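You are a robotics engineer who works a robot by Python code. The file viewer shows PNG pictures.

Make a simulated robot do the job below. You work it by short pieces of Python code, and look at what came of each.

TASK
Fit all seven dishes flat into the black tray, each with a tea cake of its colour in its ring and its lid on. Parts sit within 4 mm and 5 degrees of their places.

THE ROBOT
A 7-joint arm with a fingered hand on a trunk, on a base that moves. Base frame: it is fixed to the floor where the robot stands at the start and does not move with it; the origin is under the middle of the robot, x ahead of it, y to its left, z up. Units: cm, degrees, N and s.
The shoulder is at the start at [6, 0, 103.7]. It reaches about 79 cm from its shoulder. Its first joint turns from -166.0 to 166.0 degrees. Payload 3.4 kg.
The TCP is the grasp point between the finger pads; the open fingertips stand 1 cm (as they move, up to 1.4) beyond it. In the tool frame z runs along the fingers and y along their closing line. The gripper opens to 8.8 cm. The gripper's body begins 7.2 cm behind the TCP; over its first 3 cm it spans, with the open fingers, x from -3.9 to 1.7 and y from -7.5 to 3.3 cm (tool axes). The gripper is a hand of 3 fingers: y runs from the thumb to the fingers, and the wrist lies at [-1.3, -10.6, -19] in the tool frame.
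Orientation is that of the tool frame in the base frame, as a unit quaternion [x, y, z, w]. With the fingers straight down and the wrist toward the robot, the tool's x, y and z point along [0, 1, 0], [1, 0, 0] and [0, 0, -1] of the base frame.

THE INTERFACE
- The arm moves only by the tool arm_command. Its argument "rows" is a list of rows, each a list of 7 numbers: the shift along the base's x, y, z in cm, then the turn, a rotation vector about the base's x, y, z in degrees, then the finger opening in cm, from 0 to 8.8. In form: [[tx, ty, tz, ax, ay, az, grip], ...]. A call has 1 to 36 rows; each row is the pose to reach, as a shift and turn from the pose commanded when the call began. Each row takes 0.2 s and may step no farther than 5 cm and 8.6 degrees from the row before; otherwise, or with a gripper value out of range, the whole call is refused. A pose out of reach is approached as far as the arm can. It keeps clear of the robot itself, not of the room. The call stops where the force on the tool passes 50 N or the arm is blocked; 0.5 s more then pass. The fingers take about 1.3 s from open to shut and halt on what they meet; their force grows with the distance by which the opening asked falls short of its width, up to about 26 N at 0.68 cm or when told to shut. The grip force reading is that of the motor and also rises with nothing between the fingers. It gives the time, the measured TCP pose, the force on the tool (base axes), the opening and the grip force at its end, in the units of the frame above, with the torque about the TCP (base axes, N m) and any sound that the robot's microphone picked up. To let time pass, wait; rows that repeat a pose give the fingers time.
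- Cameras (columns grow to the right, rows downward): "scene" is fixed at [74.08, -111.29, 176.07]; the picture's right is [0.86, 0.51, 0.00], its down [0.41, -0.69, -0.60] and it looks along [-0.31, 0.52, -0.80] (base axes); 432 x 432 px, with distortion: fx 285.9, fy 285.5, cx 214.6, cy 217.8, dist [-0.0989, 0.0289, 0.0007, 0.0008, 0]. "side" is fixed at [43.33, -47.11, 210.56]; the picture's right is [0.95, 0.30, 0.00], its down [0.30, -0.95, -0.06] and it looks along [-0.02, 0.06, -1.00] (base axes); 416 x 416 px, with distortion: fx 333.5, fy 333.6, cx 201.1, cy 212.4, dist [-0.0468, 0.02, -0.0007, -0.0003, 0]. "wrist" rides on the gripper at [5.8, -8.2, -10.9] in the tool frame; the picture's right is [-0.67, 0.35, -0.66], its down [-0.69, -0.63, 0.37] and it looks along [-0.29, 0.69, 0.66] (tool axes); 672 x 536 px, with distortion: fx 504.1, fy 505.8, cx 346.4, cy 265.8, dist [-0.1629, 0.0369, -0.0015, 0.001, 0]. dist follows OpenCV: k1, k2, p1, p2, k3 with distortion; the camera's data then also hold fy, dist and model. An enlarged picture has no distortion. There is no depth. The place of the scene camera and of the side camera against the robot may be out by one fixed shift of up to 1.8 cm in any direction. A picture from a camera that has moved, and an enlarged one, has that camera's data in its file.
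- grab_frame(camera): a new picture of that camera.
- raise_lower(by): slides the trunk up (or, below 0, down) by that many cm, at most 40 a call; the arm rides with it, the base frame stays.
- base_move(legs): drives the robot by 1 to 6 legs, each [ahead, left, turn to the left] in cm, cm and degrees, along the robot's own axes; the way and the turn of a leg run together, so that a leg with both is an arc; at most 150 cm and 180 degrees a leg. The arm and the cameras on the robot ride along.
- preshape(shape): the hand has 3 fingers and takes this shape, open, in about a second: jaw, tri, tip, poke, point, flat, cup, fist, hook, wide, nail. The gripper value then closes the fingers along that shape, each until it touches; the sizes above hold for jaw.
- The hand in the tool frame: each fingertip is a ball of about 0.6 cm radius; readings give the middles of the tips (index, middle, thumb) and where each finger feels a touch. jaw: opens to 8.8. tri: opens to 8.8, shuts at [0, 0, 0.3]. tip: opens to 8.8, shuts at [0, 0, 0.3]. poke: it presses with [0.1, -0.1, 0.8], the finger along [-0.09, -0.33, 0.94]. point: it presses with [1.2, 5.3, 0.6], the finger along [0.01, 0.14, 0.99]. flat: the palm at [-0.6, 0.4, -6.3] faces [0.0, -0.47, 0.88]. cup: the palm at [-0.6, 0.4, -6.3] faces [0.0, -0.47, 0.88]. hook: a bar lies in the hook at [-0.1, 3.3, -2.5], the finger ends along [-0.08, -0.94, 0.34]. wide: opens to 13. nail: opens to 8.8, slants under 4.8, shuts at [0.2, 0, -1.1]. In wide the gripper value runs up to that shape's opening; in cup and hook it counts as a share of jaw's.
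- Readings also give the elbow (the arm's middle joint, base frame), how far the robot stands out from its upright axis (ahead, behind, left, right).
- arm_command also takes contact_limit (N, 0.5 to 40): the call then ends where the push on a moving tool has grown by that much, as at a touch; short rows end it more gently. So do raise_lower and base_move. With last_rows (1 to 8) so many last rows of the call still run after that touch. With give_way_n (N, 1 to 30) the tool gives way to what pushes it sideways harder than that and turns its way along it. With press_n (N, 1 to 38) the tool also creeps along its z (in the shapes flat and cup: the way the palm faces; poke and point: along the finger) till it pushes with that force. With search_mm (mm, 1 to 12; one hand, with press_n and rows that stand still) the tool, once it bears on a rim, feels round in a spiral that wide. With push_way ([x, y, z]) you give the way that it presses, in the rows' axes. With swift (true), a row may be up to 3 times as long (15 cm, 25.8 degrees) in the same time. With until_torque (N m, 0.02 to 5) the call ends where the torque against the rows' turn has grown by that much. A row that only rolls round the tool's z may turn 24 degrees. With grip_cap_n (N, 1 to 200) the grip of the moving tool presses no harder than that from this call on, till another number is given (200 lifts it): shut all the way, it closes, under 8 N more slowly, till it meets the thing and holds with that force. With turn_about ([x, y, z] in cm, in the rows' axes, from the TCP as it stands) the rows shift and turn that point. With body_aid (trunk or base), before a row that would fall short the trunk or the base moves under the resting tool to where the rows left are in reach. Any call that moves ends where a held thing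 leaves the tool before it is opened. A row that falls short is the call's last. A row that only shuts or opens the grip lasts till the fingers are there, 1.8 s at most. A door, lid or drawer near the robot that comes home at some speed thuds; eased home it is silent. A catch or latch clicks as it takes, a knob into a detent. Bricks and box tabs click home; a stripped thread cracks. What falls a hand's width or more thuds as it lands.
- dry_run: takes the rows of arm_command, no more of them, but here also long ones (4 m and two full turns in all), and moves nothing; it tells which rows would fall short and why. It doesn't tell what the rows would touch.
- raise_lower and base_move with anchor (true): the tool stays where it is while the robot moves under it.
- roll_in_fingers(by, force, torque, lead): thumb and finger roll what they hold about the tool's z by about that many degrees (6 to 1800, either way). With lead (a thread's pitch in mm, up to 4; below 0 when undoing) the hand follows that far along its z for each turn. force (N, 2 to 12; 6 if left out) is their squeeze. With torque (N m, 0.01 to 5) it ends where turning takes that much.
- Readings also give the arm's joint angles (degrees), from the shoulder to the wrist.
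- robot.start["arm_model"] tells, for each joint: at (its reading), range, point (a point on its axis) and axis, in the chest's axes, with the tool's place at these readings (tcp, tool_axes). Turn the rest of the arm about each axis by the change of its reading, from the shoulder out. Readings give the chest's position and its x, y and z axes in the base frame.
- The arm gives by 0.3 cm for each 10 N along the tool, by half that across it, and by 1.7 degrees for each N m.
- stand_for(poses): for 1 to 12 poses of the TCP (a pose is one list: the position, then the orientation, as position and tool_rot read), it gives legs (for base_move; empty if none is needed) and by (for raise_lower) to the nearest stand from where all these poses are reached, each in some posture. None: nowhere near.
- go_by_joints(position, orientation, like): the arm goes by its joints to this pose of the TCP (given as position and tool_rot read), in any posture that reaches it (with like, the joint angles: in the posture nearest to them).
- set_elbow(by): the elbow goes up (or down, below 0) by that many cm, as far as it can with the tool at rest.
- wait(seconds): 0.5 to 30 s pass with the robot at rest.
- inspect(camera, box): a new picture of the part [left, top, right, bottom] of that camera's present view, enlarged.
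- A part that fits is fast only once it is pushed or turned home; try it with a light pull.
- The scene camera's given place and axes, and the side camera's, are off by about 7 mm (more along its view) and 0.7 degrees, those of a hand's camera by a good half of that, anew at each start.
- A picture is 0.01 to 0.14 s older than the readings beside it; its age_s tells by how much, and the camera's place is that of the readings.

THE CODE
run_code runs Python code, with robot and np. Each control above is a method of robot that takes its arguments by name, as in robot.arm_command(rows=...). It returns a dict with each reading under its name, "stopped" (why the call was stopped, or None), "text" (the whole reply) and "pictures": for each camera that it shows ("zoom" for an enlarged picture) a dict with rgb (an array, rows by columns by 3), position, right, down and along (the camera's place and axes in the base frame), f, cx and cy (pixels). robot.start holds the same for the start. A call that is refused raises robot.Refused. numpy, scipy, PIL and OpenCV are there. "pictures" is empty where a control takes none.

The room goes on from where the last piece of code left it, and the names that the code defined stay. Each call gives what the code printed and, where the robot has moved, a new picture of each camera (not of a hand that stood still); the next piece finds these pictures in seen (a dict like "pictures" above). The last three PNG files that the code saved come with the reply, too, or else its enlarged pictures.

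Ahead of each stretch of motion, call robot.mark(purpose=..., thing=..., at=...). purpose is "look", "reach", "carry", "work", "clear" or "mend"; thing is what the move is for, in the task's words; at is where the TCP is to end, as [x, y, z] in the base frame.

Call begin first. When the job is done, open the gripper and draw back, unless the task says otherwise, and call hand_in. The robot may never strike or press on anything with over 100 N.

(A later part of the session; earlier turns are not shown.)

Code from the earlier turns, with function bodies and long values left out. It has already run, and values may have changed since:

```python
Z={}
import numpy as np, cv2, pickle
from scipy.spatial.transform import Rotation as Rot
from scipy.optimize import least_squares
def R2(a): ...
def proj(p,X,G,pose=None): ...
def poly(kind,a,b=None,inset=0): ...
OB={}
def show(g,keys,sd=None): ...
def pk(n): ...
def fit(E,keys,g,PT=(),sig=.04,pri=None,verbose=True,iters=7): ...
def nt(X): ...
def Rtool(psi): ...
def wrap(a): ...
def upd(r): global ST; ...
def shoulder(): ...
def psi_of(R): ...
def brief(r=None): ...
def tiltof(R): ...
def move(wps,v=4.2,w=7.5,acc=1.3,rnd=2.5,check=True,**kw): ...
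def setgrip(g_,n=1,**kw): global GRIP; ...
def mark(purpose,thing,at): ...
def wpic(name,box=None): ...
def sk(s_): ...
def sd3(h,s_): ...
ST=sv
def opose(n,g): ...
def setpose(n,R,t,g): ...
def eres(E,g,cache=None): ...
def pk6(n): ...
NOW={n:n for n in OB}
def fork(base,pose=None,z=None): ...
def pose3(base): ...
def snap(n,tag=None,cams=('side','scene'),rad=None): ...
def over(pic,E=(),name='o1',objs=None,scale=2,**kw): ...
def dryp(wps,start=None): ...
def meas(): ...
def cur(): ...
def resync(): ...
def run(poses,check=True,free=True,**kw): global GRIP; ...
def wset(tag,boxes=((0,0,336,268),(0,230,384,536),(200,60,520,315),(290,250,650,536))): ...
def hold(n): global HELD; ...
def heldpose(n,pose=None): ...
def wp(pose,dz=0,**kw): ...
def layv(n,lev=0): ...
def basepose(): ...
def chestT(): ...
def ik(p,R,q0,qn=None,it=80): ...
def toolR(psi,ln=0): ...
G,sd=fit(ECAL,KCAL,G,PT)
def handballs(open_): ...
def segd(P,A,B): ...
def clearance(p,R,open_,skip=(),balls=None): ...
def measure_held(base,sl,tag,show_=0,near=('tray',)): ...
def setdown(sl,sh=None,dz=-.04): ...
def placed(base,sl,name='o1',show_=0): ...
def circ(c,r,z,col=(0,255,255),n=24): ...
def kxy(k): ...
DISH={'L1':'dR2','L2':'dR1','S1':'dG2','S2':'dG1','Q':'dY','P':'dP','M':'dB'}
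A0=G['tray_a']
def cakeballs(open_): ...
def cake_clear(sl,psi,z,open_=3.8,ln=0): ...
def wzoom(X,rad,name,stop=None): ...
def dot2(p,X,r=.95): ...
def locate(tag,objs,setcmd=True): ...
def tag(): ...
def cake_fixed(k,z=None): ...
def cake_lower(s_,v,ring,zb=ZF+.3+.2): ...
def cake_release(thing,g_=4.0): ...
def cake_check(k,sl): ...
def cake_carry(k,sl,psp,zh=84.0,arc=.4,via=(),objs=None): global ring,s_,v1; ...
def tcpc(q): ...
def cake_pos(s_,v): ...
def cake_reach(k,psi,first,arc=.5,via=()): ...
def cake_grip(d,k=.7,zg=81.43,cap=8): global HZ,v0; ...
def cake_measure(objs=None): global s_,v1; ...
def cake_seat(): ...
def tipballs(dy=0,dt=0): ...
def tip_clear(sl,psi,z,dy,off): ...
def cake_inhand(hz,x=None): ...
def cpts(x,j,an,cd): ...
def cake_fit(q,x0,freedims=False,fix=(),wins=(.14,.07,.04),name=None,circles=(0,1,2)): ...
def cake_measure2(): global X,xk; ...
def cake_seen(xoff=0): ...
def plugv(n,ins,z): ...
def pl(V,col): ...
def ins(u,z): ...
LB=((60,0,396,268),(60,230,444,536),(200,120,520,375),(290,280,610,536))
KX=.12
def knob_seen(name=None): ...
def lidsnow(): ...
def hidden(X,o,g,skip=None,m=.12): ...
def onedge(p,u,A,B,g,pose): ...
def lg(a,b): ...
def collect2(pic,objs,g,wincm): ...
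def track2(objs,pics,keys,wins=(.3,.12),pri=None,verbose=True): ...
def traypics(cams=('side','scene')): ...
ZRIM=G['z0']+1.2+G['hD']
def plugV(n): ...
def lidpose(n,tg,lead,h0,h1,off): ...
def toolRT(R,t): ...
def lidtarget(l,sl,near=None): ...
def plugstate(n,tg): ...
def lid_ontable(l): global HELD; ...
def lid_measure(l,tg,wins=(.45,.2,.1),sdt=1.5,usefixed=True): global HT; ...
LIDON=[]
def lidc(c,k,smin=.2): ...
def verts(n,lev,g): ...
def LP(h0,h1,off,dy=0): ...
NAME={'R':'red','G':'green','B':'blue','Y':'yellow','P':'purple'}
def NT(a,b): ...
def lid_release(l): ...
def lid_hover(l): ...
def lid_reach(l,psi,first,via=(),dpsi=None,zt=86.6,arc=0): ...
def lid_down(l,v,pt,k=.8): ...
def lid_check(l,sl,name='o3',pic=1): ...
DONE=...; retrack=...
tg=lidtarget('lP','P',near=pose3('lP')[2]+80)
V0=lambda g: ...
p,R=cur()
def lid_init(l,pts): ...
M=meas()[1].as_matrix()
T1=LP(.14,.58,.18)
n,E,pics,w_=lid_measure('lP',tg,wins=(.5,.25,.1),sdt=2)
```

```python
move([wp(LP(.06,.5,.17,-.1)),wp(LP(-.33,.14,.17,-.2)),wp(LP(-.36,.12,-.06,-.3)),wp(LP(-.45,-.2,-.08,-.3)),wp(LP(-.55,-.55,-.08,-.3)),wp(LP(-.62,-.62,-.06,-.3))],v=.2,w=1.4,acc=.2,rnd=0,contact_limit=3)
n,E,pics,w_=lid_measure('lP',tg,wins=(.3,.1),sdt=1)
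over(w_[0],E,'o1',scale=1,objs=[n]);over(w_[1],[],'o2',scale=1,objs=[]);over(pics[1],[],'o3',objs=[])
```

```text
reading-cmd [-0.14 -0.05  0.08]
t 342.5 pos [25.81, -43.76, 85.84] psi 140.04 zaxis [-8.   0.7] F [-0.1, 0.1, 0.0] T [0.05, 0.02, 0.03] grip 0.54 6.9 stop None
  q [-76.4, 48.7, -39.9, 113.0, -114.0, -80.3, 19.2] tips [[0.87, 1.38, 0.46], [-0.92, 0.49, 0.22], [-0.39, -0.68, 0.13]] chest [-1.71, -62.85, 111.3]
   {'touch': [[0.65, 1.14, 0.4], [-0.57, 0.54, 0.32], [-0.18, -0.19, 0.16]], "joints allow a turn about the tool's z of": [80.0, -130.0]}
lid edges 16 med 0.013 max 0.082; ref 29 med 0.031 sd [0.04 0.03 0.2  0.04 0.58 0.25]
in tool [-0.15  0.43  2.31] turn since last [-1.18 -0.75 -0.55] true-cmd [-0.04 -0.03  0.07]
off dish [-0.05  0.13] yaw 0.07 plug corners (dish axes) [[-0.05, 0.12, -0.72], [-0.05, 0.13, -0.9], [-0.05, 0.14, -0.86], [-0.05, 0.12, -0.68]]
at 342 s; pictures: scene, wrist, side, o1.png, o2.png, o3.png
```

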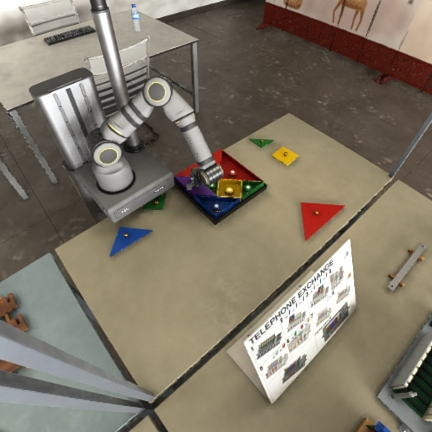

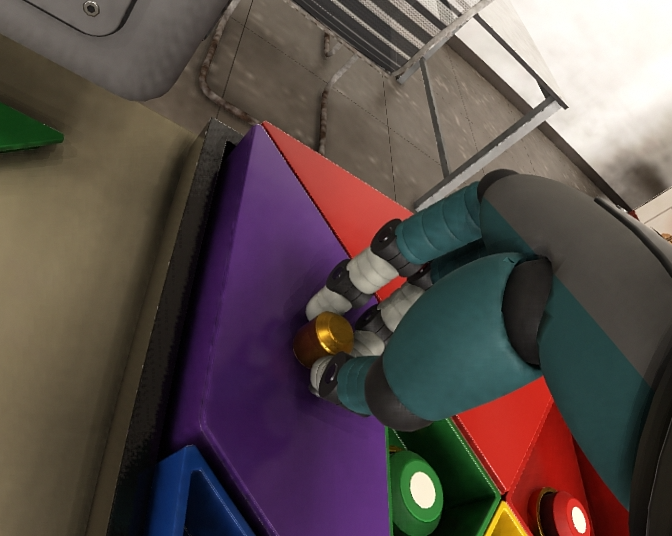

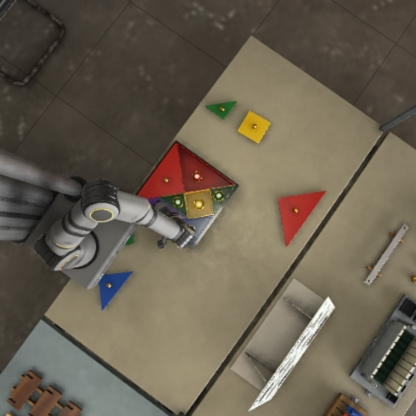

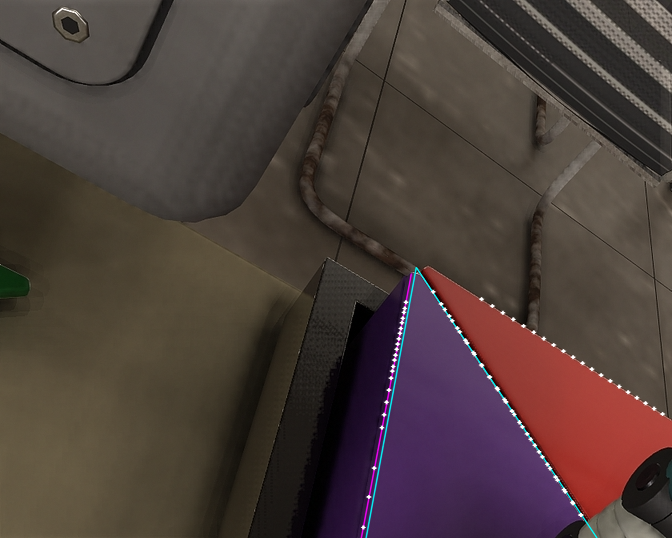

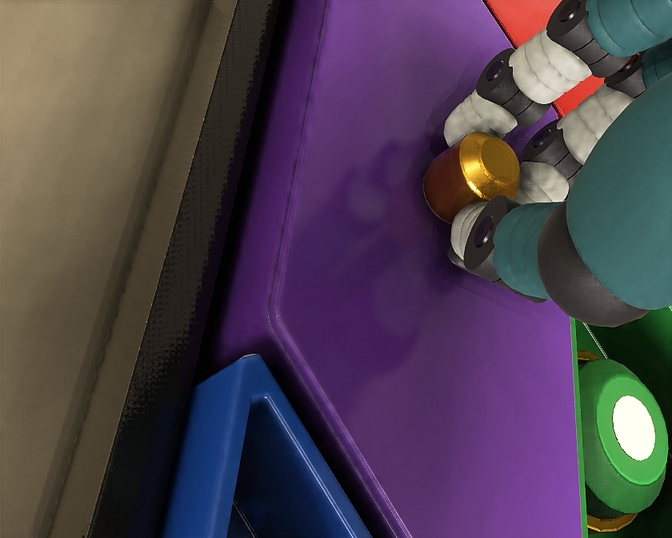

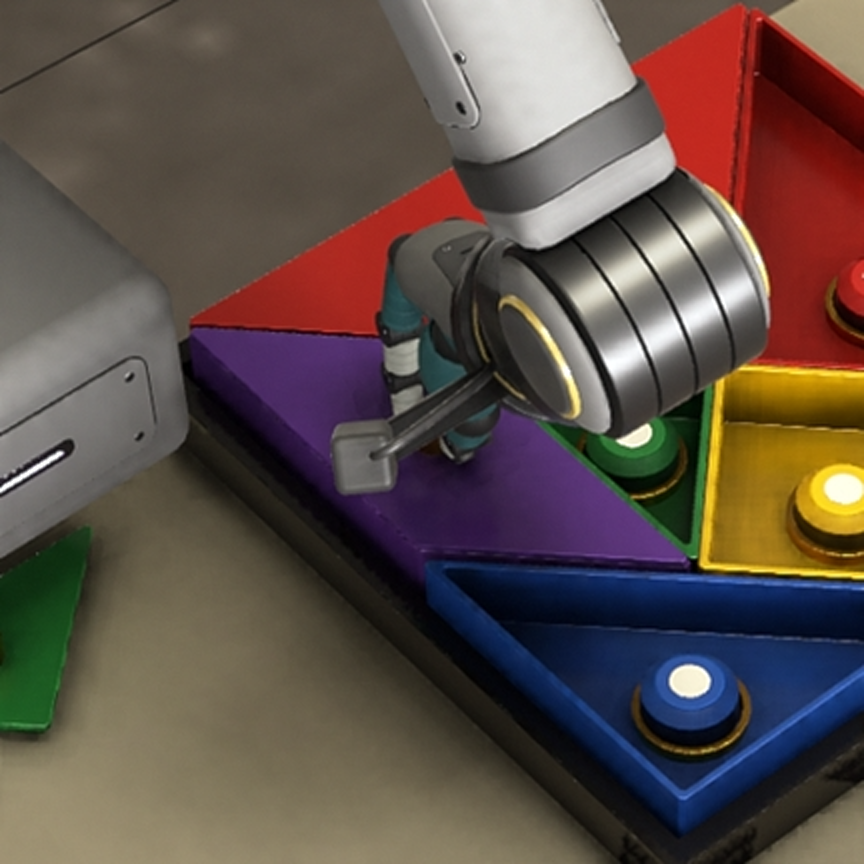

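```python
def lid_press(l,lim=3.5):
    p,R=cur();mark('work',NAME[l[1]]+' lid',p+[0,0,-.15])
    r=run([(p+[0,0,-.07*i],R,0) for i in range(1,6)],check=False,free=False,contact_limit=lim);print('pressed',r['stopped'] and r['stopped'][:20],meas()[0]-p,r['force'],r.get('sound'));return r
def lid_on(l,sl,tg):
    fork(l,np.r_[tg],z=ZRIM+.3-G['hL']-G['z0']);LIDON.append(l);DONE.append(sl)
r=lid_press('lP')
if r['stopped']:
    lid_on('lP','P',tg)
    first=lid_release('lP');p=cur()[0]
    mark('clear','purple lid',np.r_[p[:2],89.6])
    move([dict(p=p+[0,0,1.6],v=1.2),dict(p=np.r_[p[:2],89.6],tilt=[0,0,0],psi=152+A0,grip=3.4)],v=2,w=4,acc=.6,rnd=1)
    _=lid_check('lP','P');retrack()
```

```text
resync; off by [0.05 0.19 0.47]
pressed stopped in row 4: th [0.05 0.19 0.12] [-0.2, -0.1, 0.2] None
  reading-cmd [-0.04 -0.01 -0.05]
  reading-cmd [ 0.03 -0.03 -0.26]
t 347.0 pos [26.01, -43.56, 89.34] psi 133.79 zaxis [-0.1  0.3] F [0.0, -0.5, 0.3] T [-0.01, 0.02, -0.03] grip 3.17 0.1 stop None
  q [-84.3, 35.6, -46.0, 123.3, -114.1, -70.9, 23.7] tips [[0.5, 2.27, 0.34], [-0.82, 2.36, 0.36], [0.08, -2.34, 0.35]] chest [-1.73, -62.86, 111.3]
   {"joints allow a turn about the tool's z of": [50.0, -110.0]}
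edges 8 med 0.006 p90 0.037 max 0.099
lP off slot [-0.07  0.11 -0.2 ] plug corners [[-0.0, -0.11, -0.58], [-0.0, -0.14, -0.59], [0.01, -0.16, -0.6], [0.01, -0.12, -0.58]]
edges 129 med 0.010 p90 0.030 max 0.054
  L2 [-0.    0.11 -0.06] moved [ 0. -0. -0.] sd [0.01 0.01 0.08]
  S1 [-0.07  0.13  0.14] moved [-0. -0. -0.] sd [0.01 0.02 0.26]
  S2 [-0.16  0.15 -0.14] moved [ 0.    0.   -0.03] sd [0.02 0.01 0.18]
  Q [-0.15  0.08 -0.16] moved [-0.    0.    0.01] sd [0.01 0.01 0.13]
  M [0.03 0.05 0.53] moved [ 0.01 -0.    0.05] sd [0.02 0.01 0.12]
at 347 s; pictures: scene, wrist, side, o3.png
```

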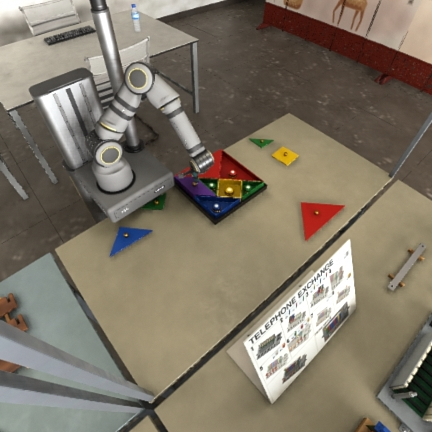

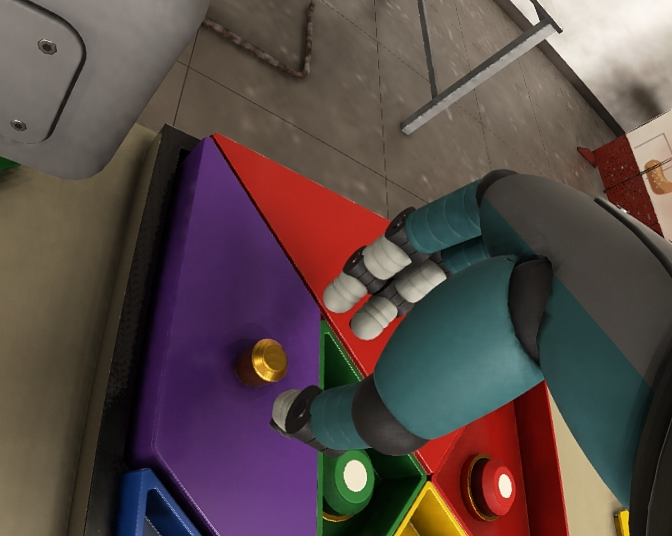

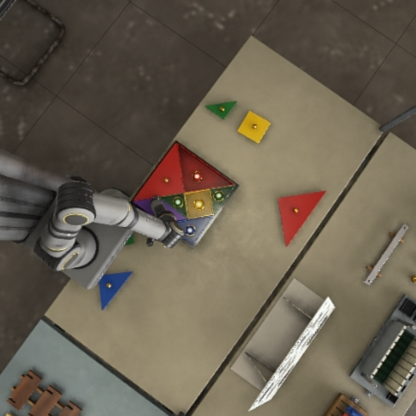

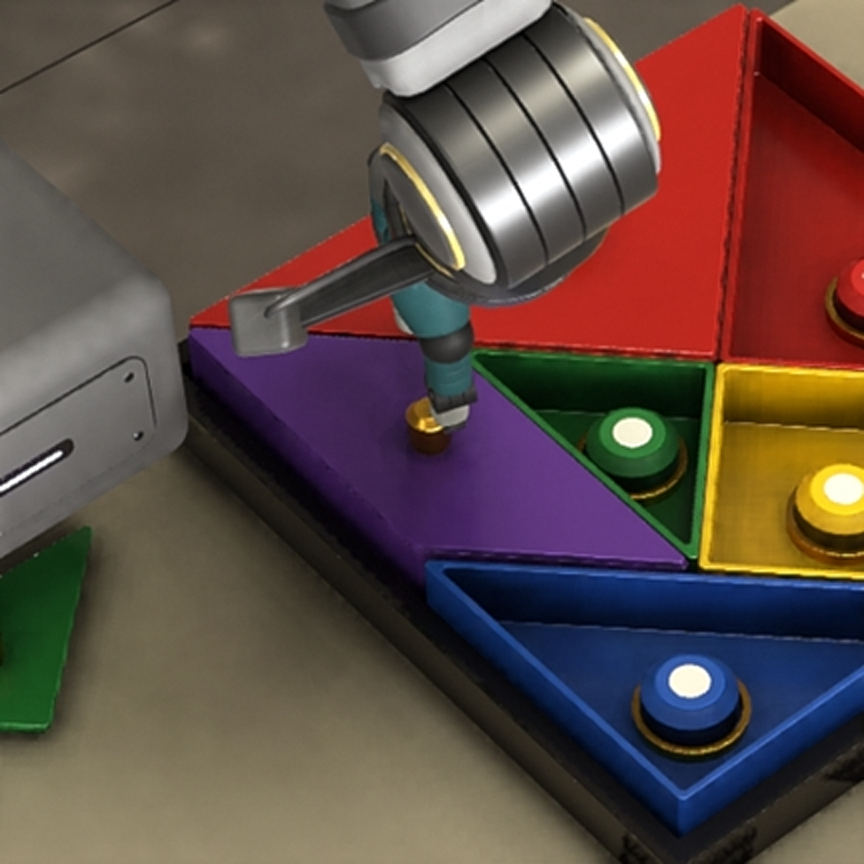

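```python
b,h=basepose();sh0=nt(shoulder());print(sh0,h)
D=NT(16.6-sh0[0],-12-sh0[1]);d1=R2(-h)@NT(-4.5,9);d2=R2(-h)@D-d1
mark('reach','green lid',np.r_[pose3('lG1')[:2],82.25])
r=upd(robot.base_move(legs=[[float(d1[0]),float(d1[1]),0.],[float(d2[0]),float(d2[1]),0.]]));resync();brief();print('shoulder',nt(shoulder()),basepose(),nt(cur()[0][:2]))
```

```text
[ 23.91 -60.18] -16.762356166515303
t 350.2 pos [33.11, 3.58, 89.39] psi 134.41 zaxis [-0.2  0.4] F [0.0, 0.4, 0.5] T [-0.02, 0.01, 0.04] grip 3.17 0.1 stop None
  q [-84.3, 35.3, -46.1, 123.5, -114.3, -70.9, 23.7] tips [[0.5, 2.27, 0.34], [-0.82, 2.36, 0.36], [0.08, -2.34, 0.35]] chest [5.82, -15.92, 111.27]
shoulder [ 16.58 -13.14] (array([  5.82, -15.92]), np.float64(-16.16418014454136)) [30.38 13.64]
at 350 s; pictures: scene, wrist, side
```

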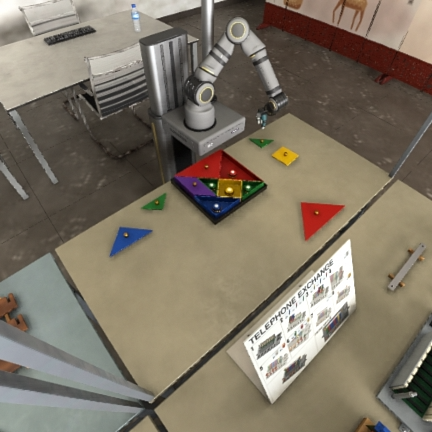

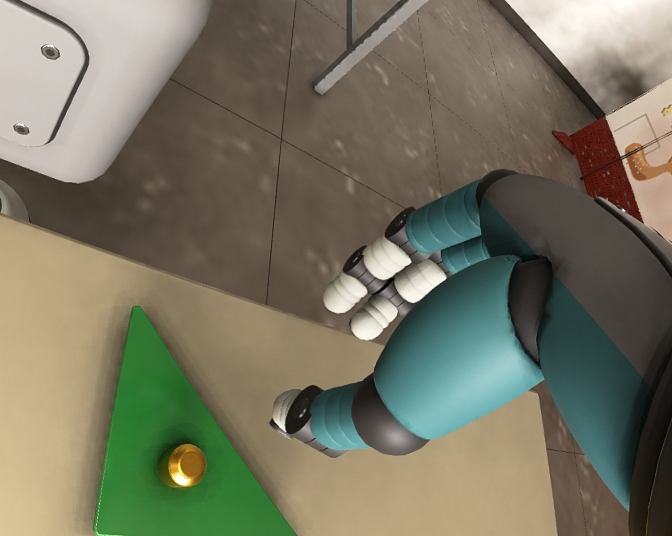

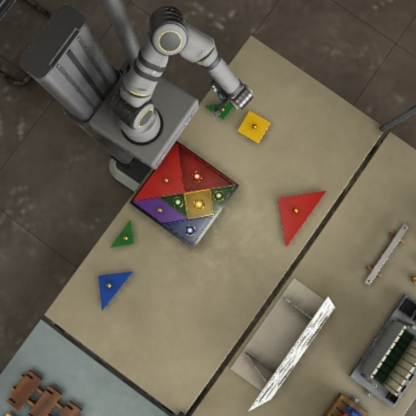

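```python
def lid_down(l,v,pt,k=.8,zg=82.25):
    p,R=cur();d=k*R.apply([v[0]-KX,v[1]+.1,0]);d[2]=zg-(pt[2]+p[2])/2
    move([dict(p=p+d*[1,1,.5]),dict(p=p+d,grip=2.6)],v=.6,acc=.4,rnd=0)
    return lid_hover(l)
c=pose3('lG1');tS=lidtarget('lG1','S1',near=c[2]-135);pr=155
tx=dryp([dict(p=np.r_[c[:2],86],psi=pr+A0),dict(p=np.r_[c[:2],82.2]),dict(p=np.r_[c[:2],88]),dict(p=np.r_[tS[:2],88],dpsi=tS[2]-c[2],arc=.4),dict(p=np.r_[tS[:2],85.9])]);print(tx[:300],tS[2]-c[2])
if tx.startswith('every'):
    v,pt=lid_reach('lG1',pr+A0,[],zt=86.3)
```

```text
every row is in reach -134.85175999259295
  reading-cmd [0.02 0.06 0.22]
t 352.0 pos [35.7, 1.85, 83.72] psi 136.92 zaxis [ 0.  -0.1] F [-0.3, 0.6, -0.7] T [0.03, -0.02, -0.01] grip 3.17 0.1 stop None
  q [-74.8, 48.7, -40.0, 115.8, -110.5, -71.4, 14.9] tips [[0.5, 2.27, 0.34], [-0.82, 2.36, 0.36], [0.08, -2.34, 0.35]] chest [5.83, -15.89, 111.27]
   {"joints allow a turn about the tool's z of": [50.0, -130.0]}
edges 15 med 0.009 p90 0.079 max 0.137
lid moved [ 0.   -0.03 -0.01] knob in tool [ 0.17 -0.14] TCP z 83.71 true-cmd [-0.   0.   0.1]
at 352 s; pictures: scene, wrist, side, o1.png
```

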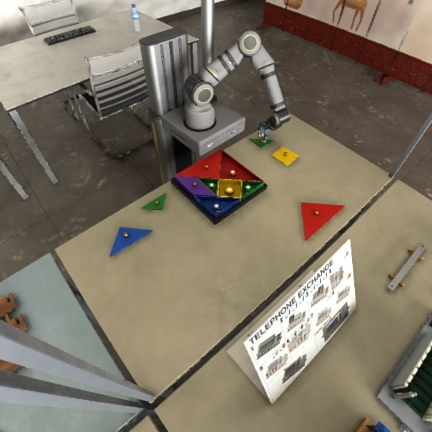

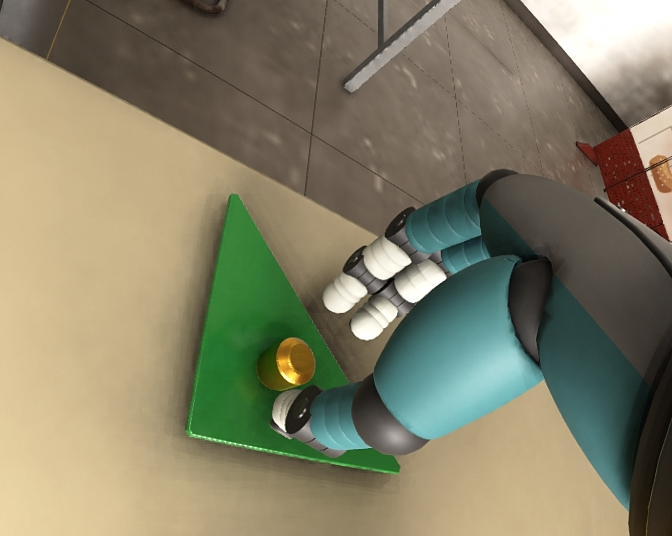

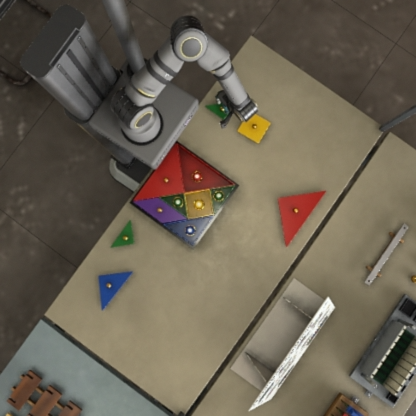

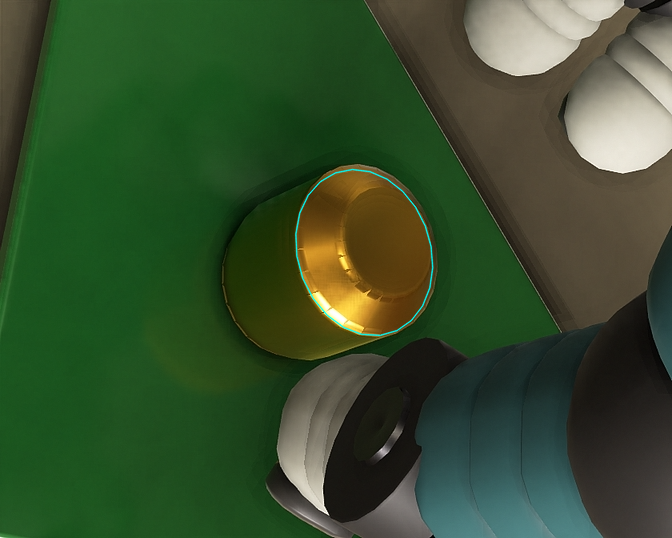

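```python
KX=.08
v,pt=lid_down('lG1',v,pt)
if abs(v[0]-KX-.03)<.17 and abs(v[1])<.35:
    setgrip(0,3,grip_cap_n=8)
    n,E,pics,w_=lid_ontable('lG1');retrack()
```

```text
reading-cmd [-0.05  0.08 -0.09]
t 353.2 pos [35.62, 1.83, 82.11] psi 136.92 zaxis [ 0.  -0.1] F [0.5, -0.5, 0.5] T [-0.02, 0.03, 0.01] grip 2.51 0.1 stop None
  q [-73.5, 51.2, -38.3, 115.0, -108.8, -70.3, 13.2] tips [[0.47, 1.86, 0.34], [-0.89, 1.92, 0.31], [0.01, -1.81, 0.27]] chest [5.84, -15.89, 111.27]
   {"joints allow a turn about the tool's z of": [50.0, -140.0]}
edges 14 med 0.007 p90 0.018 max 0.022
lid moved [-0.17 -0.07 -0.04] knob in tool [ 0.29 -0.15] TCP z 82.17 true-cmd [-0.06  0.08  0.  ]
at 353 s; pictures: scene, wrist, side, o1.png
```

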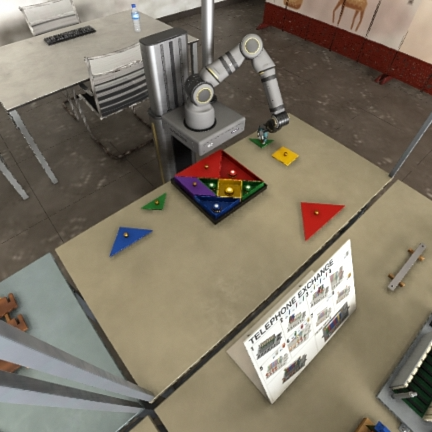

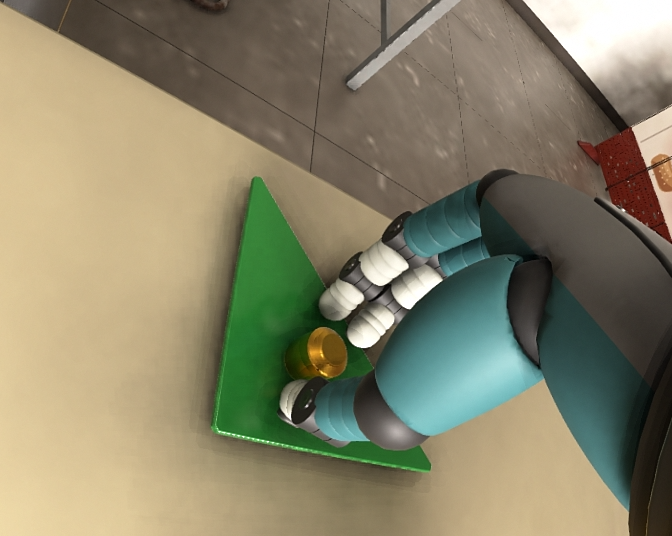

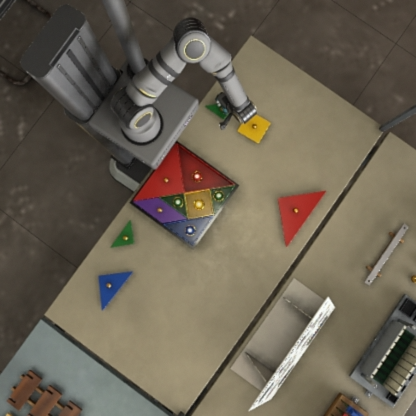

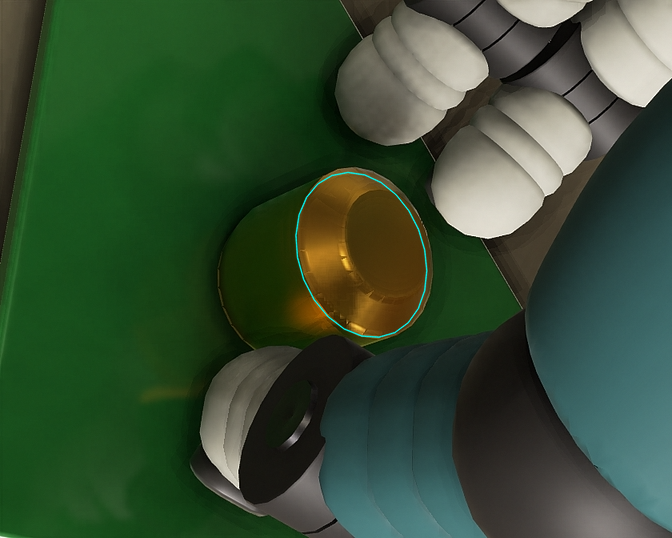

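```python
p,R=cur();pn=p+R.apply([.2,-.03,0])+[0,0,.08]
run([(pn,R,2.6),(pn,R,0),(pn,R,0),(pn,R,0)],check=False,free=False,grip_cap_n=8);brief()
n,E,pics,w_=lid_ontable('lG1');retrack()
```

```text
reading-cmd [-0.11  0.06 -0.06]
t 355.1 pos [35.43, 1.67, 82.19] psi 136.92 zaxis [ 0.  -0.1] F [-0.1, -0.1, 0.6] T [0.0, -0.02, 0.01] grip 0.65 5.4 stop None
  q [-73.5, 51.0, -38.5, 115.3, -109.0, -70.3, 13.1] tips [[0.47, 0.94, 0.42], [-1.08, 0.62, 0.3], [-0.06, -1.46, 0.31]] chest [5.83, -15.89, 111.27]
   {'mean force': [-0.26, 0.05, 0.08], 'touch': [[0.27, 0.58, 0.49], [-0.57, 0.24, 0.32], [-0.01, -0.9, 0.35]], "joints allow a turn about the tool's z of": [50.0, -140.0]}
edges 14 med 0.005 p90 0.019 max 0.047
lid origin in tool [-0.04 -0.05  2.17] true-cmd [-0.15 -0.   -0.05] moved [-0.06  0.06  0.11]
edges 131 med 0.010 p90 0.027 max 0.051
  L2 [ 0.    0.11 -0.06] moved [ 0.01 -0.    0.  ] sd [0.01 0.01 0.08]
  S1 [-0.07  0.13  0.13] moved [-0. -0. -0.] sd [0.01 0.02 0.26]
  S2 [-0.16  0.15 -0.14] moved [ 0. -0.  0.] sd [0.02 0.01 0.18]
  Q [-0.15  0.08 -0.16] moved [ 0. -0.  0.] sd [0.01 0.01 0.12]
  M [0.03 0.05 0.51] moved [-0.   -0.   -0.01] sd [0.02 0.01 0.11]
at 355 s; pictures: scene, wrist, side, 1160_zoom.png, 1161_zoom.png, 1162_zoom.png
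```

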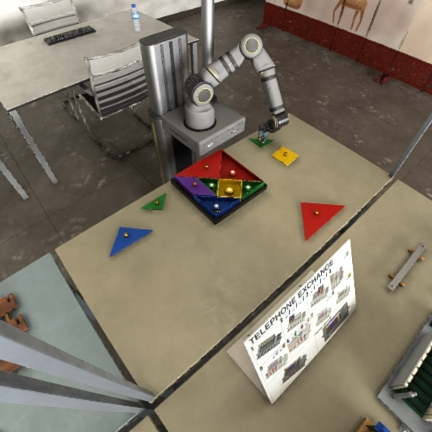

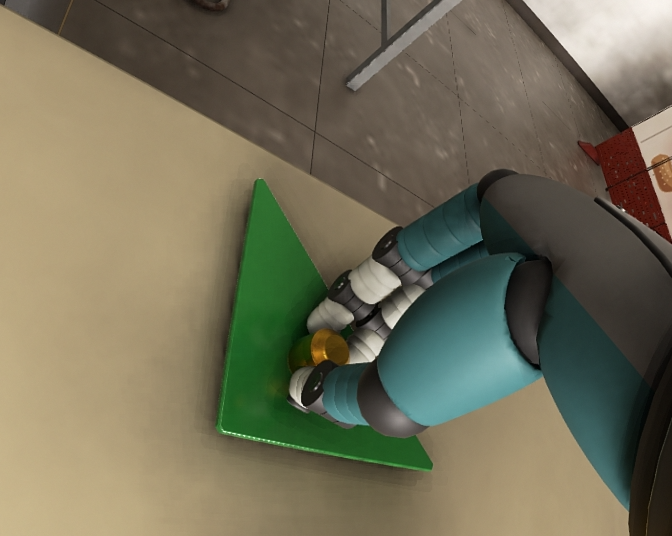

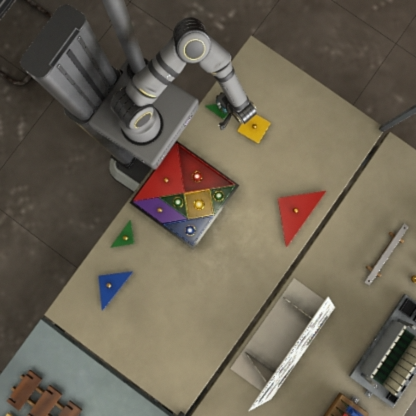

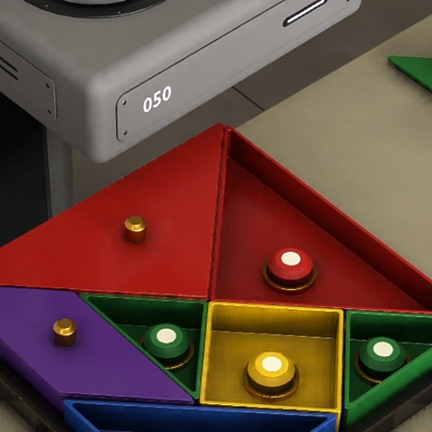

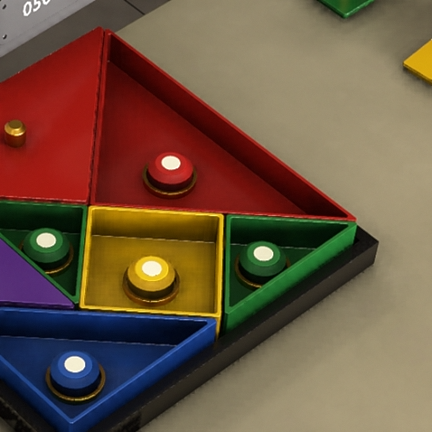

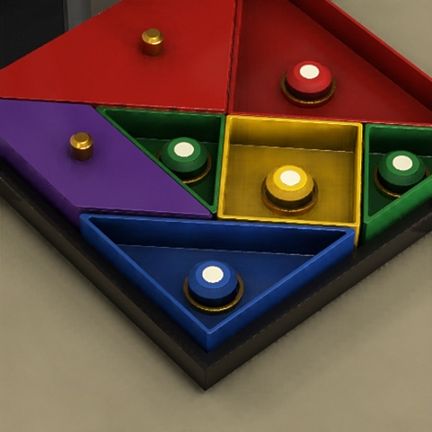

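```python
l,sl='lG1','S1';n=NOW[l];tg=lidtarget(l,sl,near=pose3(l)[2]-135);lead=2
T0=LP(.35,.85,.15);p,R=cur();dps=wrap(psi_of(T0[1])-psi_of(R));print(dps,T0[0],tiltof(T0[1]))
wps=[dict(p=np.r_[p[:2],87.8]),dict(p=np.r_[T0[0][:2],88.6],dpsi=dps,tilt=tiltof(T0[1]),arc=.4),wp(T0,v=1.)]
mark('carry','green lid',LP(-.6,-.6,0)[0])
move(wps,v=3.2,w=8,acc=.6,rnd=1.6)
n,E,pics,w_=lid_measure(l,tg,wins=(.6,.3,.15,.1),sdt=2.5)
over(w_[0],E,'o1',scale=1,objs=[n]);over(w_[1],E,'o2',scale=1,objs=[n]);over(pics[1],E,'o3',objs=[n])
```

```text
-134.86960011276935 [ 44.67 -31.41  87.19] [-1.44 -4.48 -0.06]
  reading-cmd [ 0.13 -0.06  0.06]
t 360.4 pos [44.8, -31.47, 87.25] psi 2.34 zaxis [ 4.4 -1.7] F [-0.3, 0.1, 1.0] T [-0.01, -0.02, 0.0] grip 0.6 5.4 stop None
  q [-40.0, 42.8, -58.3, 139.1, -55.5, -54.5, 46.2] tips [[0.47, 0.94, 0.42], [-1.08, 0.62, 0.3], [-0.06, -1.34, 0.34]] chest [5.84, -15.95, 111.3]
   {'touch': [[0.26, 0.64, 0.38], [-0.6, 0.31, 0.29], [0.0, -0.84, 0.3]], "joints allow a turn about the tool's z of": [250.0, -310.0]}
lid edges 19 med 0.023 max 0.107; ref 25 med 0.015 sd [0.02 0.02 0.24 0.03 0.39 0.59]
in tool [ 0.02 -0.36  2.1 ] turn since last [3.92 0.98 1.34] true-cmd [ 0.22 -0.06  0.06]
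off dish [ 0.15 -0.05] yaw -1.11 plug corners (dish axes) [[-0.1, -0.04, 0.87], [-0.1, -0.27, 0.74], [0.01, -0.15, 0.72]]
at 360 s; pictures: scene, wrist, side, o1.png, o2.png, o3.png
```

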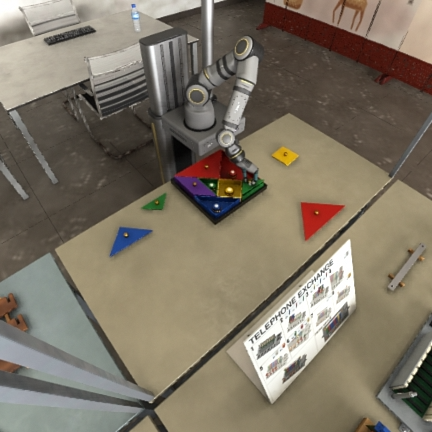

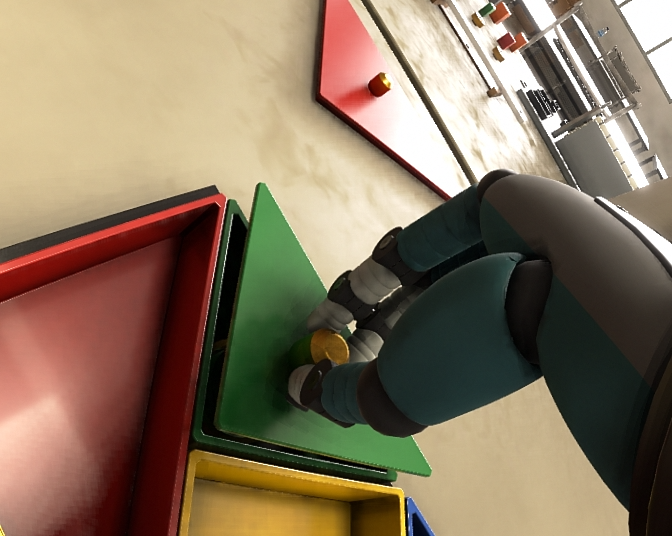

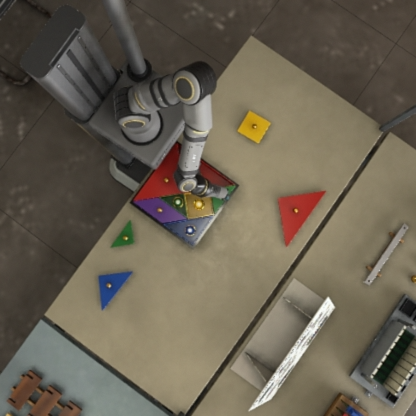

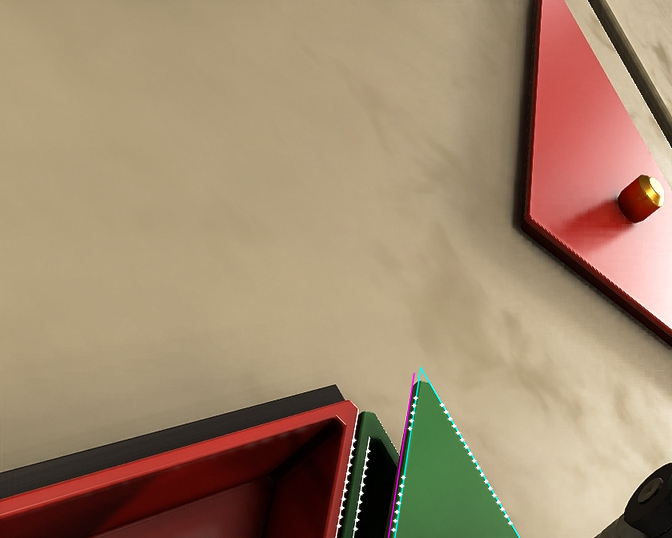

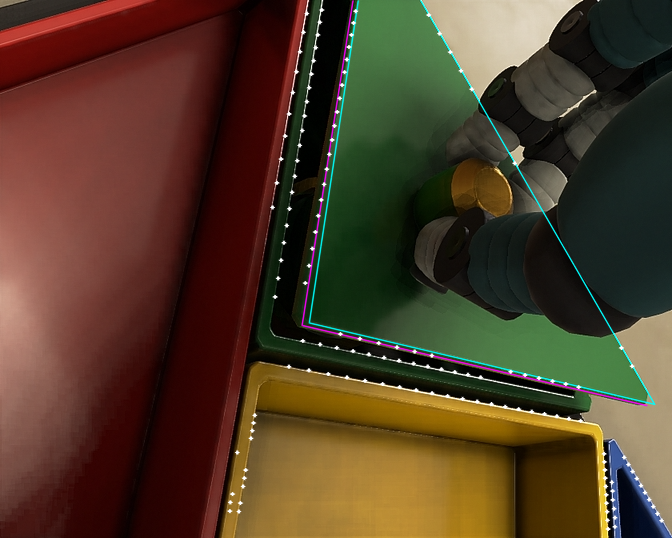

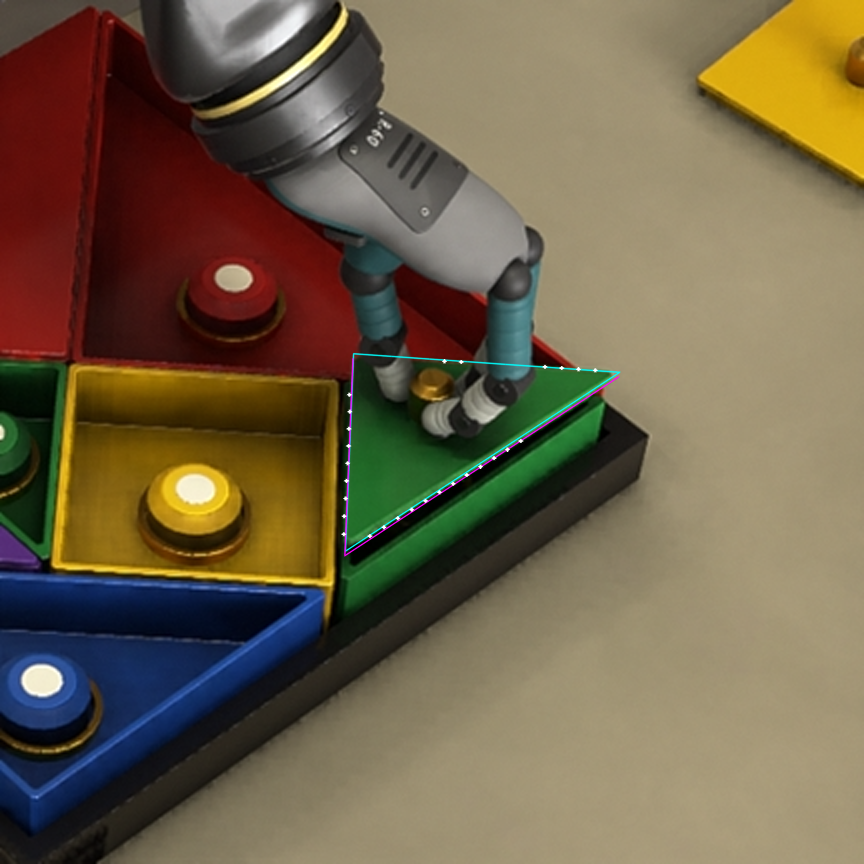

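```python
s5=open('lib5.py').read();fe=s5[s5.index('def find_edge'):s5.index('def tabl')]
fe=fe.replace("crit=None,off=2.5):","crit=None,off=2.5,first=False):").replace("        j=max(c,key=lambda j:gr[j]);","        j=max(c,key=lambda j:gr[j])\n        if first:j=min(i for i in c if gr[i]>min(.3*gr[j],9))\n        ")
s16=open('lib16.py').read()
s16=s16.replace("elif wr:todo=[(0,1 if sl<.5 else .5,lambda a,b:lidc(a,k) and (not lidc(b,k,.3) or lg(a,b)>.6))]","elif wr:todo=[(4,1,lambda a,b:lidc(a,k,.12) and a.mean()>25)]")
s16=s16.replace("off=3 if wr else 2.5,trim=.06)","off=3 if wr else 2.5,trim=.06,first=lev==4)")
s18='''
def verts(n,lev,g):
    typ,kind=OB[n];ins={2:g['wT'],3:g['wD'],4:g['bev']}.get(lev,0)
    V=poly(kind,g['a'+kind],g.get('b'+kind),ins-(g['lg'+kind] if typ=='lid' else 0))
    z={'dish':(0,g['hD']),'tray':(0,g['hT']),'lid':(g['hL']-g['tL'],g['hL'])}[typ][min(lev,1)]
    R,t=opose(n,g);return np.c_[V,np.full(len(V),z)]@R.T+t
'''
G['bev']=.04
open('lib20.py','w').write(fe+s16+s18);exec(fe+s16+s18)
# calibrate on the on-table stops
names=[k for k in Z if k.startswith('w1') and k.endswith('_0')];print(names[-14:], [k for k in OB if k.startswith('lG1')],[k for k in OB if k.startswith('lP')],[k for k in OB if k.startswith('lR2')])
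```

```text
['w116_0', 'w117_0', 'w118_0', 'w119_0', 'w120_0', 'w121_0', 'w123_0', 'w124_0', 'w125_0', 'w126_0', 'w127_0', 'w128_0', 'w129_0', 'w130_0'] ['lG1', 'lG1v115', 'lG1v192', 'lG1v194', 'lG1v196', 'lG1v204'] ['lP', 'lPv109', 'lPv150', 'lPv154', 'lPv156', 'lPv166', 'lPv168', 'lPv170', 'lPv172', 'lPv174', 'lPv176', 'lPv177', 'lPv179', 'lPv181', 'lPv183', 'lPv184'] ['lR2', 'lR2v105', 'lR2v117', 'lR2v119', 'lR2v129', 'lR2v137', 'lR2v139', 'lR2v141', 'lR2v143', 'lR2v145', 'lR2v147', 'lR2v149', 'lR2v152']
at 360 s; pictures: none, as the robot has not moved
```

```python
saveNOW=dict(NOW)
for m,t_ in [('lG1v196','129'),('lG1v194','127'),('lPv156','119'),('lPv150','116'),('lR2v137','110')]:
    ws=[k for k in Z if k.startswith('w'+t_+'_')]
    if not ws:print('no',t_);continue
    NOW[m.split('v')[0]]=m;g=dict(G);st=Z[ws[0]]['stop']
    for w in (.25,.12):
        E=sum([collect2(p,[m],g,w) for p in ws],[])
        g,sd=fit(E,pk(m)+['bev'],g,verbose=False,iters=4,pri={'bev':(.04,.2)})
    print(m,len(E),'med %.3f max %.3f'%(np.median(np.abs(eres(E,g))),np.abs(eres(E,g)).max()),'bev %.3f(%.3f)'%(g['bev'],sd['bev']),[round(g[k]-G[k],2) for k in pk(m)])
    NOW.update(saveNOW)
n=NOW['lG1']
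n,E,pics,w_=lid_measure(l,tg,wins=(.4,.2,.1),sdt=2.5)
print('vs table',np.degrees(cv2.Rodrigues(HT[0]@(Rot.from_matrix(Rtool(136.92)).as_matrix().T@opose('lG1v196',G)[0]).T)[0].ravel()))
over(w_[1],E,'o2',scale=2,objs=[n])
```

```text
lG1v196 9 med 0.002 max 0.012 bev 0.028(0.020) [-0.03, -0.02, 0.01]
lG1v194 9 med 0.006 max 0.035 bev 0.026(0.020) [0.15, 0.08, 0.31]
numpy/_core/fromnumeric.py:3860: RuntimeWarning: Mean of empty slice.
  return _methods._mean(a, axis=axis, dtype=dtype,
numpy/_core/_methods.py:144: RuntimeWarning: invalid value encountered in scalar divide
  ret = ret.dtype.type(ret / rcount)
Traceback (most recent call last):
  File "code147", line 9, in <module>
    print(m,len(E),'med %.3f max %.3f'%(np.median(np.abs(eres(E,g))),np.abs(eres(E,g)).max()),'bev %.3f(%.3f)'%(g['bev'],sd['bev']),[round(g[k]-G[k],2) for k in pk(m)])
                                                                     ~~~~~~~~~~~~~~~~~~~~~^^
ValueError: zero-size array to reduction operation maximum which has no identity
at 360 s; pictures: none, as the robot has not moved
```

```python
NOW.update(saveNOW);G['bev']=.03
n=NOW['lG1']
n,E,pics,w_=lid_measure(l,tg,wins=(.4,.2,.1),sdt=2.5)
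print('vs table',np.degrees(cv2.Rodrigues(HT[0]@(Rot.from_matrix(Rtool(136.92)).as_matrix().T@opose('lG1v196',G)[0]).T)[0].ravel()))
over(w_[1],E,'o2',scale=2,objs=[n])
```

```text
lid edges 18 med 0.011 max 0.068; ref 24 med 0.015 sd [0.02 0.02 0.22 0.03 0.36 0.47]
in tool [ 0.09 -0.4   2.11] turn since last [-1.25 -1.01  1.  ] true-cmd [ 0.23 -0.06  0.06]
off dish [0.1  0.01] yaw -1.97 plug corners (dish axes) [[-0.07, 0.1, 0.98], [-0.08, -0.31, 0.72], [0.12, -0.11, 0.61]]
vs table [ 2.61 -0.24  2.18]
at 360 s; pictures: o2.png
```

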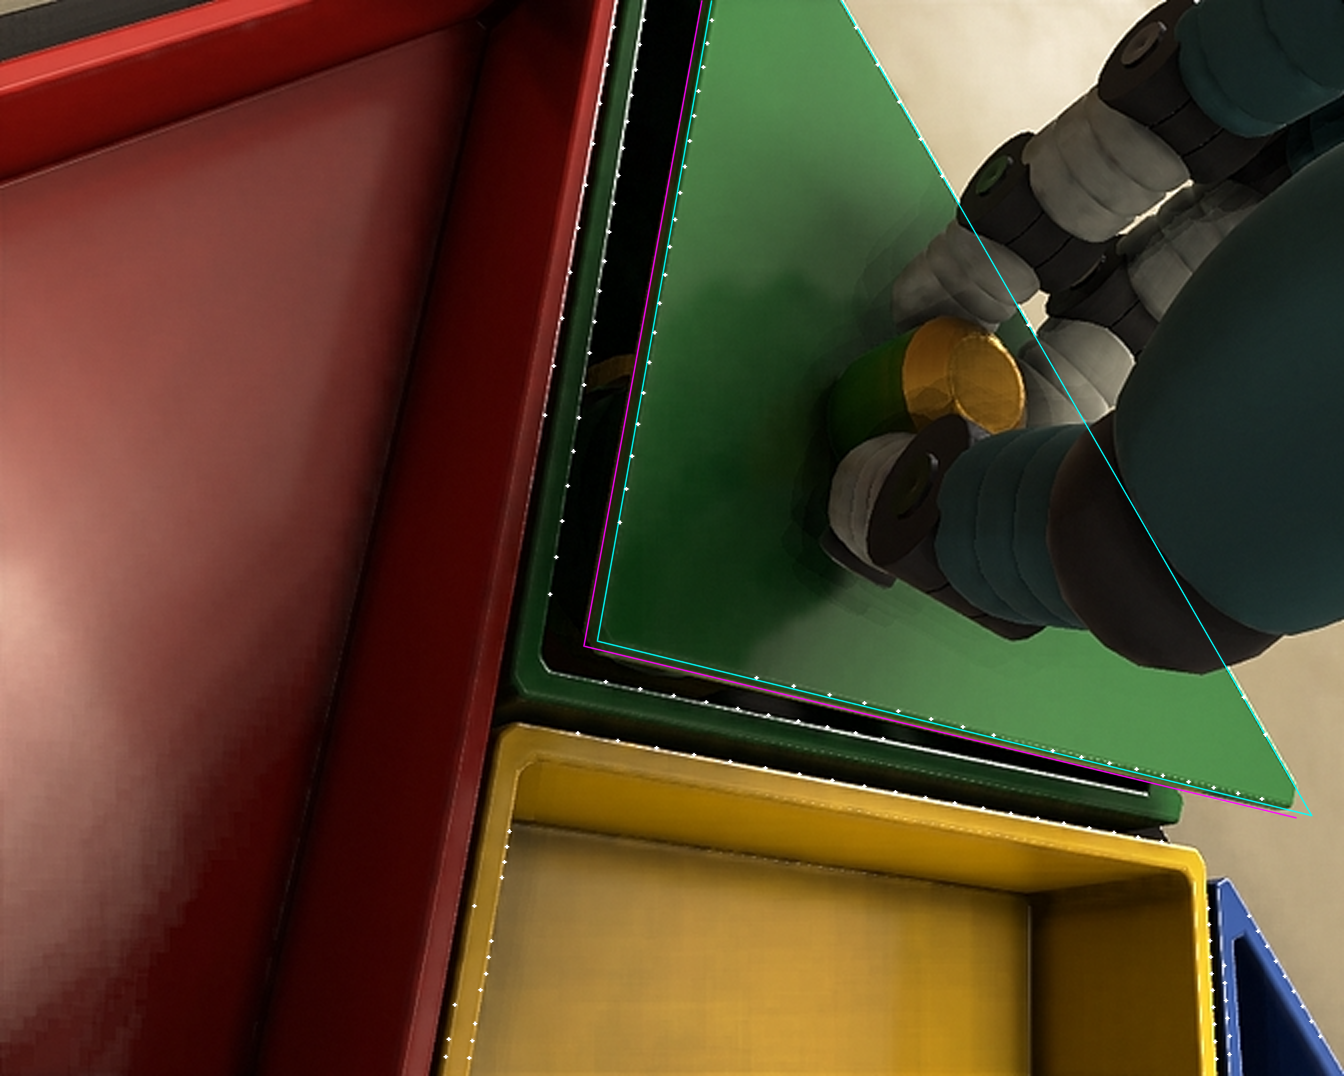

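```python
src='''
def gripof(H):return H[1]+H[0][:,2]*1.85
def lid_measure(l,tg,wins=(.45,.2,.1),sdt=2.5,sdg=(.07,.07,.05),wf=.6):
    global HT
    n=fork(l);p,Rm=meas();M=Rm.as_matrix();setpose(n,M@HT[0],p+M@HT[1],G)
    s_,w_=wset(tag(),LB+((0,0,300,240),(0,296,300,536)));pics=snap(n);keys=pk6(n)+sk(s_);H0=HT
    ref=[NOW[b] for b in DISH.values()]+[NOW['tray']]+[NOW[b] for b in LIDON];cm=cur()[0]-p
    def state(h):
        Ro,t=opose(n,h);return M.T@Ro,M.T@(t-p-sd3(h,s_))
    for w in wins:
        E=sum([collect2(q,[n],G,w) for q in (pics if w<.35 else [])+w_],[]);ex=sum([collect2(q,ref,G,min(w,.25)) for q in w_],[]);EE=E+ex
        W=np.array([e['w']*(1 if Z[e['pic']]['cam']=='wrist' else wf) for e in EE])[:,None]/max(.04,w/4);h=dict(G)
        def f(v):
            h.update(zip(keys,v));r=(eres(EE,h)*W).ravel();r=np.sign(r)*1.5*np.sqrt(np.log1p((r/1.5)**2));H=state(h)
            return np.r_[r,(gripof(H)-GP0)/sdg,np.degrees(cv2.Rodrigues(H[0]@H0[0].T)[0].ravel())/sdt,(v[6:9]-.25*cm)/.08,v[9:]/.08]
        s=least_squares(f,[G[k] for k in keys],diff_step=None,x_scale=[.1,.1,1,.1,1,1,.1,.1,.1,.1,.1,.1],max_nfev=8);G.update(zip(keys,map(float,s.x)))
    sd=np.sqrt(np.diag(np.linalg.inv(s.jac.T@s.jac)));r=np.abs(eres(E,G));r2=np.abs(eres(ex,G)) if ex else np.zeros(1)
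    print('lid edges %d med %.3f max %.3f; ref %d med %.3f'%(len(E),np.median(r),r.max(),len(ex),np.median(r2)),'sd',sd[:6])
    HT=state(G);t=opose(n,G)[1]
    print('grip point',gripof(HT),'was',GP0,'turn since last',np.degrees(cv2.Rodrigues(HT[0]@H0[0].T)[0].ravel()),'true-cmd',p+sd3(G,s_)-cur()[0])
    print('off dish',nt(t[:2]-tg[:2]),'yaw %.2f'%wrap(G[n+'_a']-tg[2]),'plug corners (dish axes)',plugstate(n,tg).round(2).tolist())
    hold(n);return n,EE,pics,w_
'''
open('lib21.py','w').write(src);exec(src)
Rp=Rot.from_matrix(Rtool(136.92)).as_matrix();HT=(Rp.T@opose('lG1v196',G)[0],np.array([-.04,-.05,2.17]));GP0=gripof(HT)
n,E,pics,w_=lid_measure(l,tg)
for e,x in zip(E,eres(E,G)):
    if e['n']==n:print(e['pic'][:6],e['i'],e['lev'],len(e['U']),x,end=' | ')
over(w_[1],E,'o2',scale=1,objs=[n,NOW['dG2'],NOW['dY']]);over(pics[1],E,'o3',objs=[n]);over(pics[0],E,'o1',objs=[n])
```

```text
lid edges 19 med 0.012 max 0.124; ref 25 med 0.016 sd [0.02 0.02 0.27 0.04 0.41 0.47]
grip point [ 0.06 -0.25  0.34] was [-0.04 -0.05  0.32] turn since last [ 2.02 -0.14  1.95] true-cmd [ 0.19 -0.05  0.06]
off dish [ 0.16 -0.01] yaw -1.73 plug corners (dish axes) [[-0.08, 0.02, 0.91], [-0.09, -0.34, 0.71], [0.09, -0.17, 0.51]]
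si_lG1 0 0 16 [ 0.03 -0.02] | si_lG1 1 1 7 [0.04 0.02] | si_lG1 2 0 11 [ 0.02 -0.  ] | sc_lG1 0 1 6 [0.12 0.11] | sc_lG1 1 1 6 [0.06 0.05] | sc_lG1 2 0 9 [0.04 0.06] | w132_0 0 1 17 [-0.01 -0.01] | w132_0 1 4 17 [-0.02 -0.  ] | w132_1 0 1 8 [ 0.01 -0.  ] | w132_1 1 4 19 [0.   0.02] | w132_1 2 4 16 [0.01 0.01] | w132_2 0 1 11 [-0.   -0.01] | w132_2 1 4 20 [-0.01  0.01] | w132_3 0 1 5 [0.02 0.01] | w132_3 2 4 17 [0.01 0.01] | w132_4 0 1 11 [-0.01 -0.01] | w132_4 1 4 12 [-0.02 -0.01] | w132_5 1 4 18 [0.01 0.02] | w132_5 2 4 13 [-0.02  0.  ] |
at 360 s; pictures: o2.png, o3.png, o1.png
```

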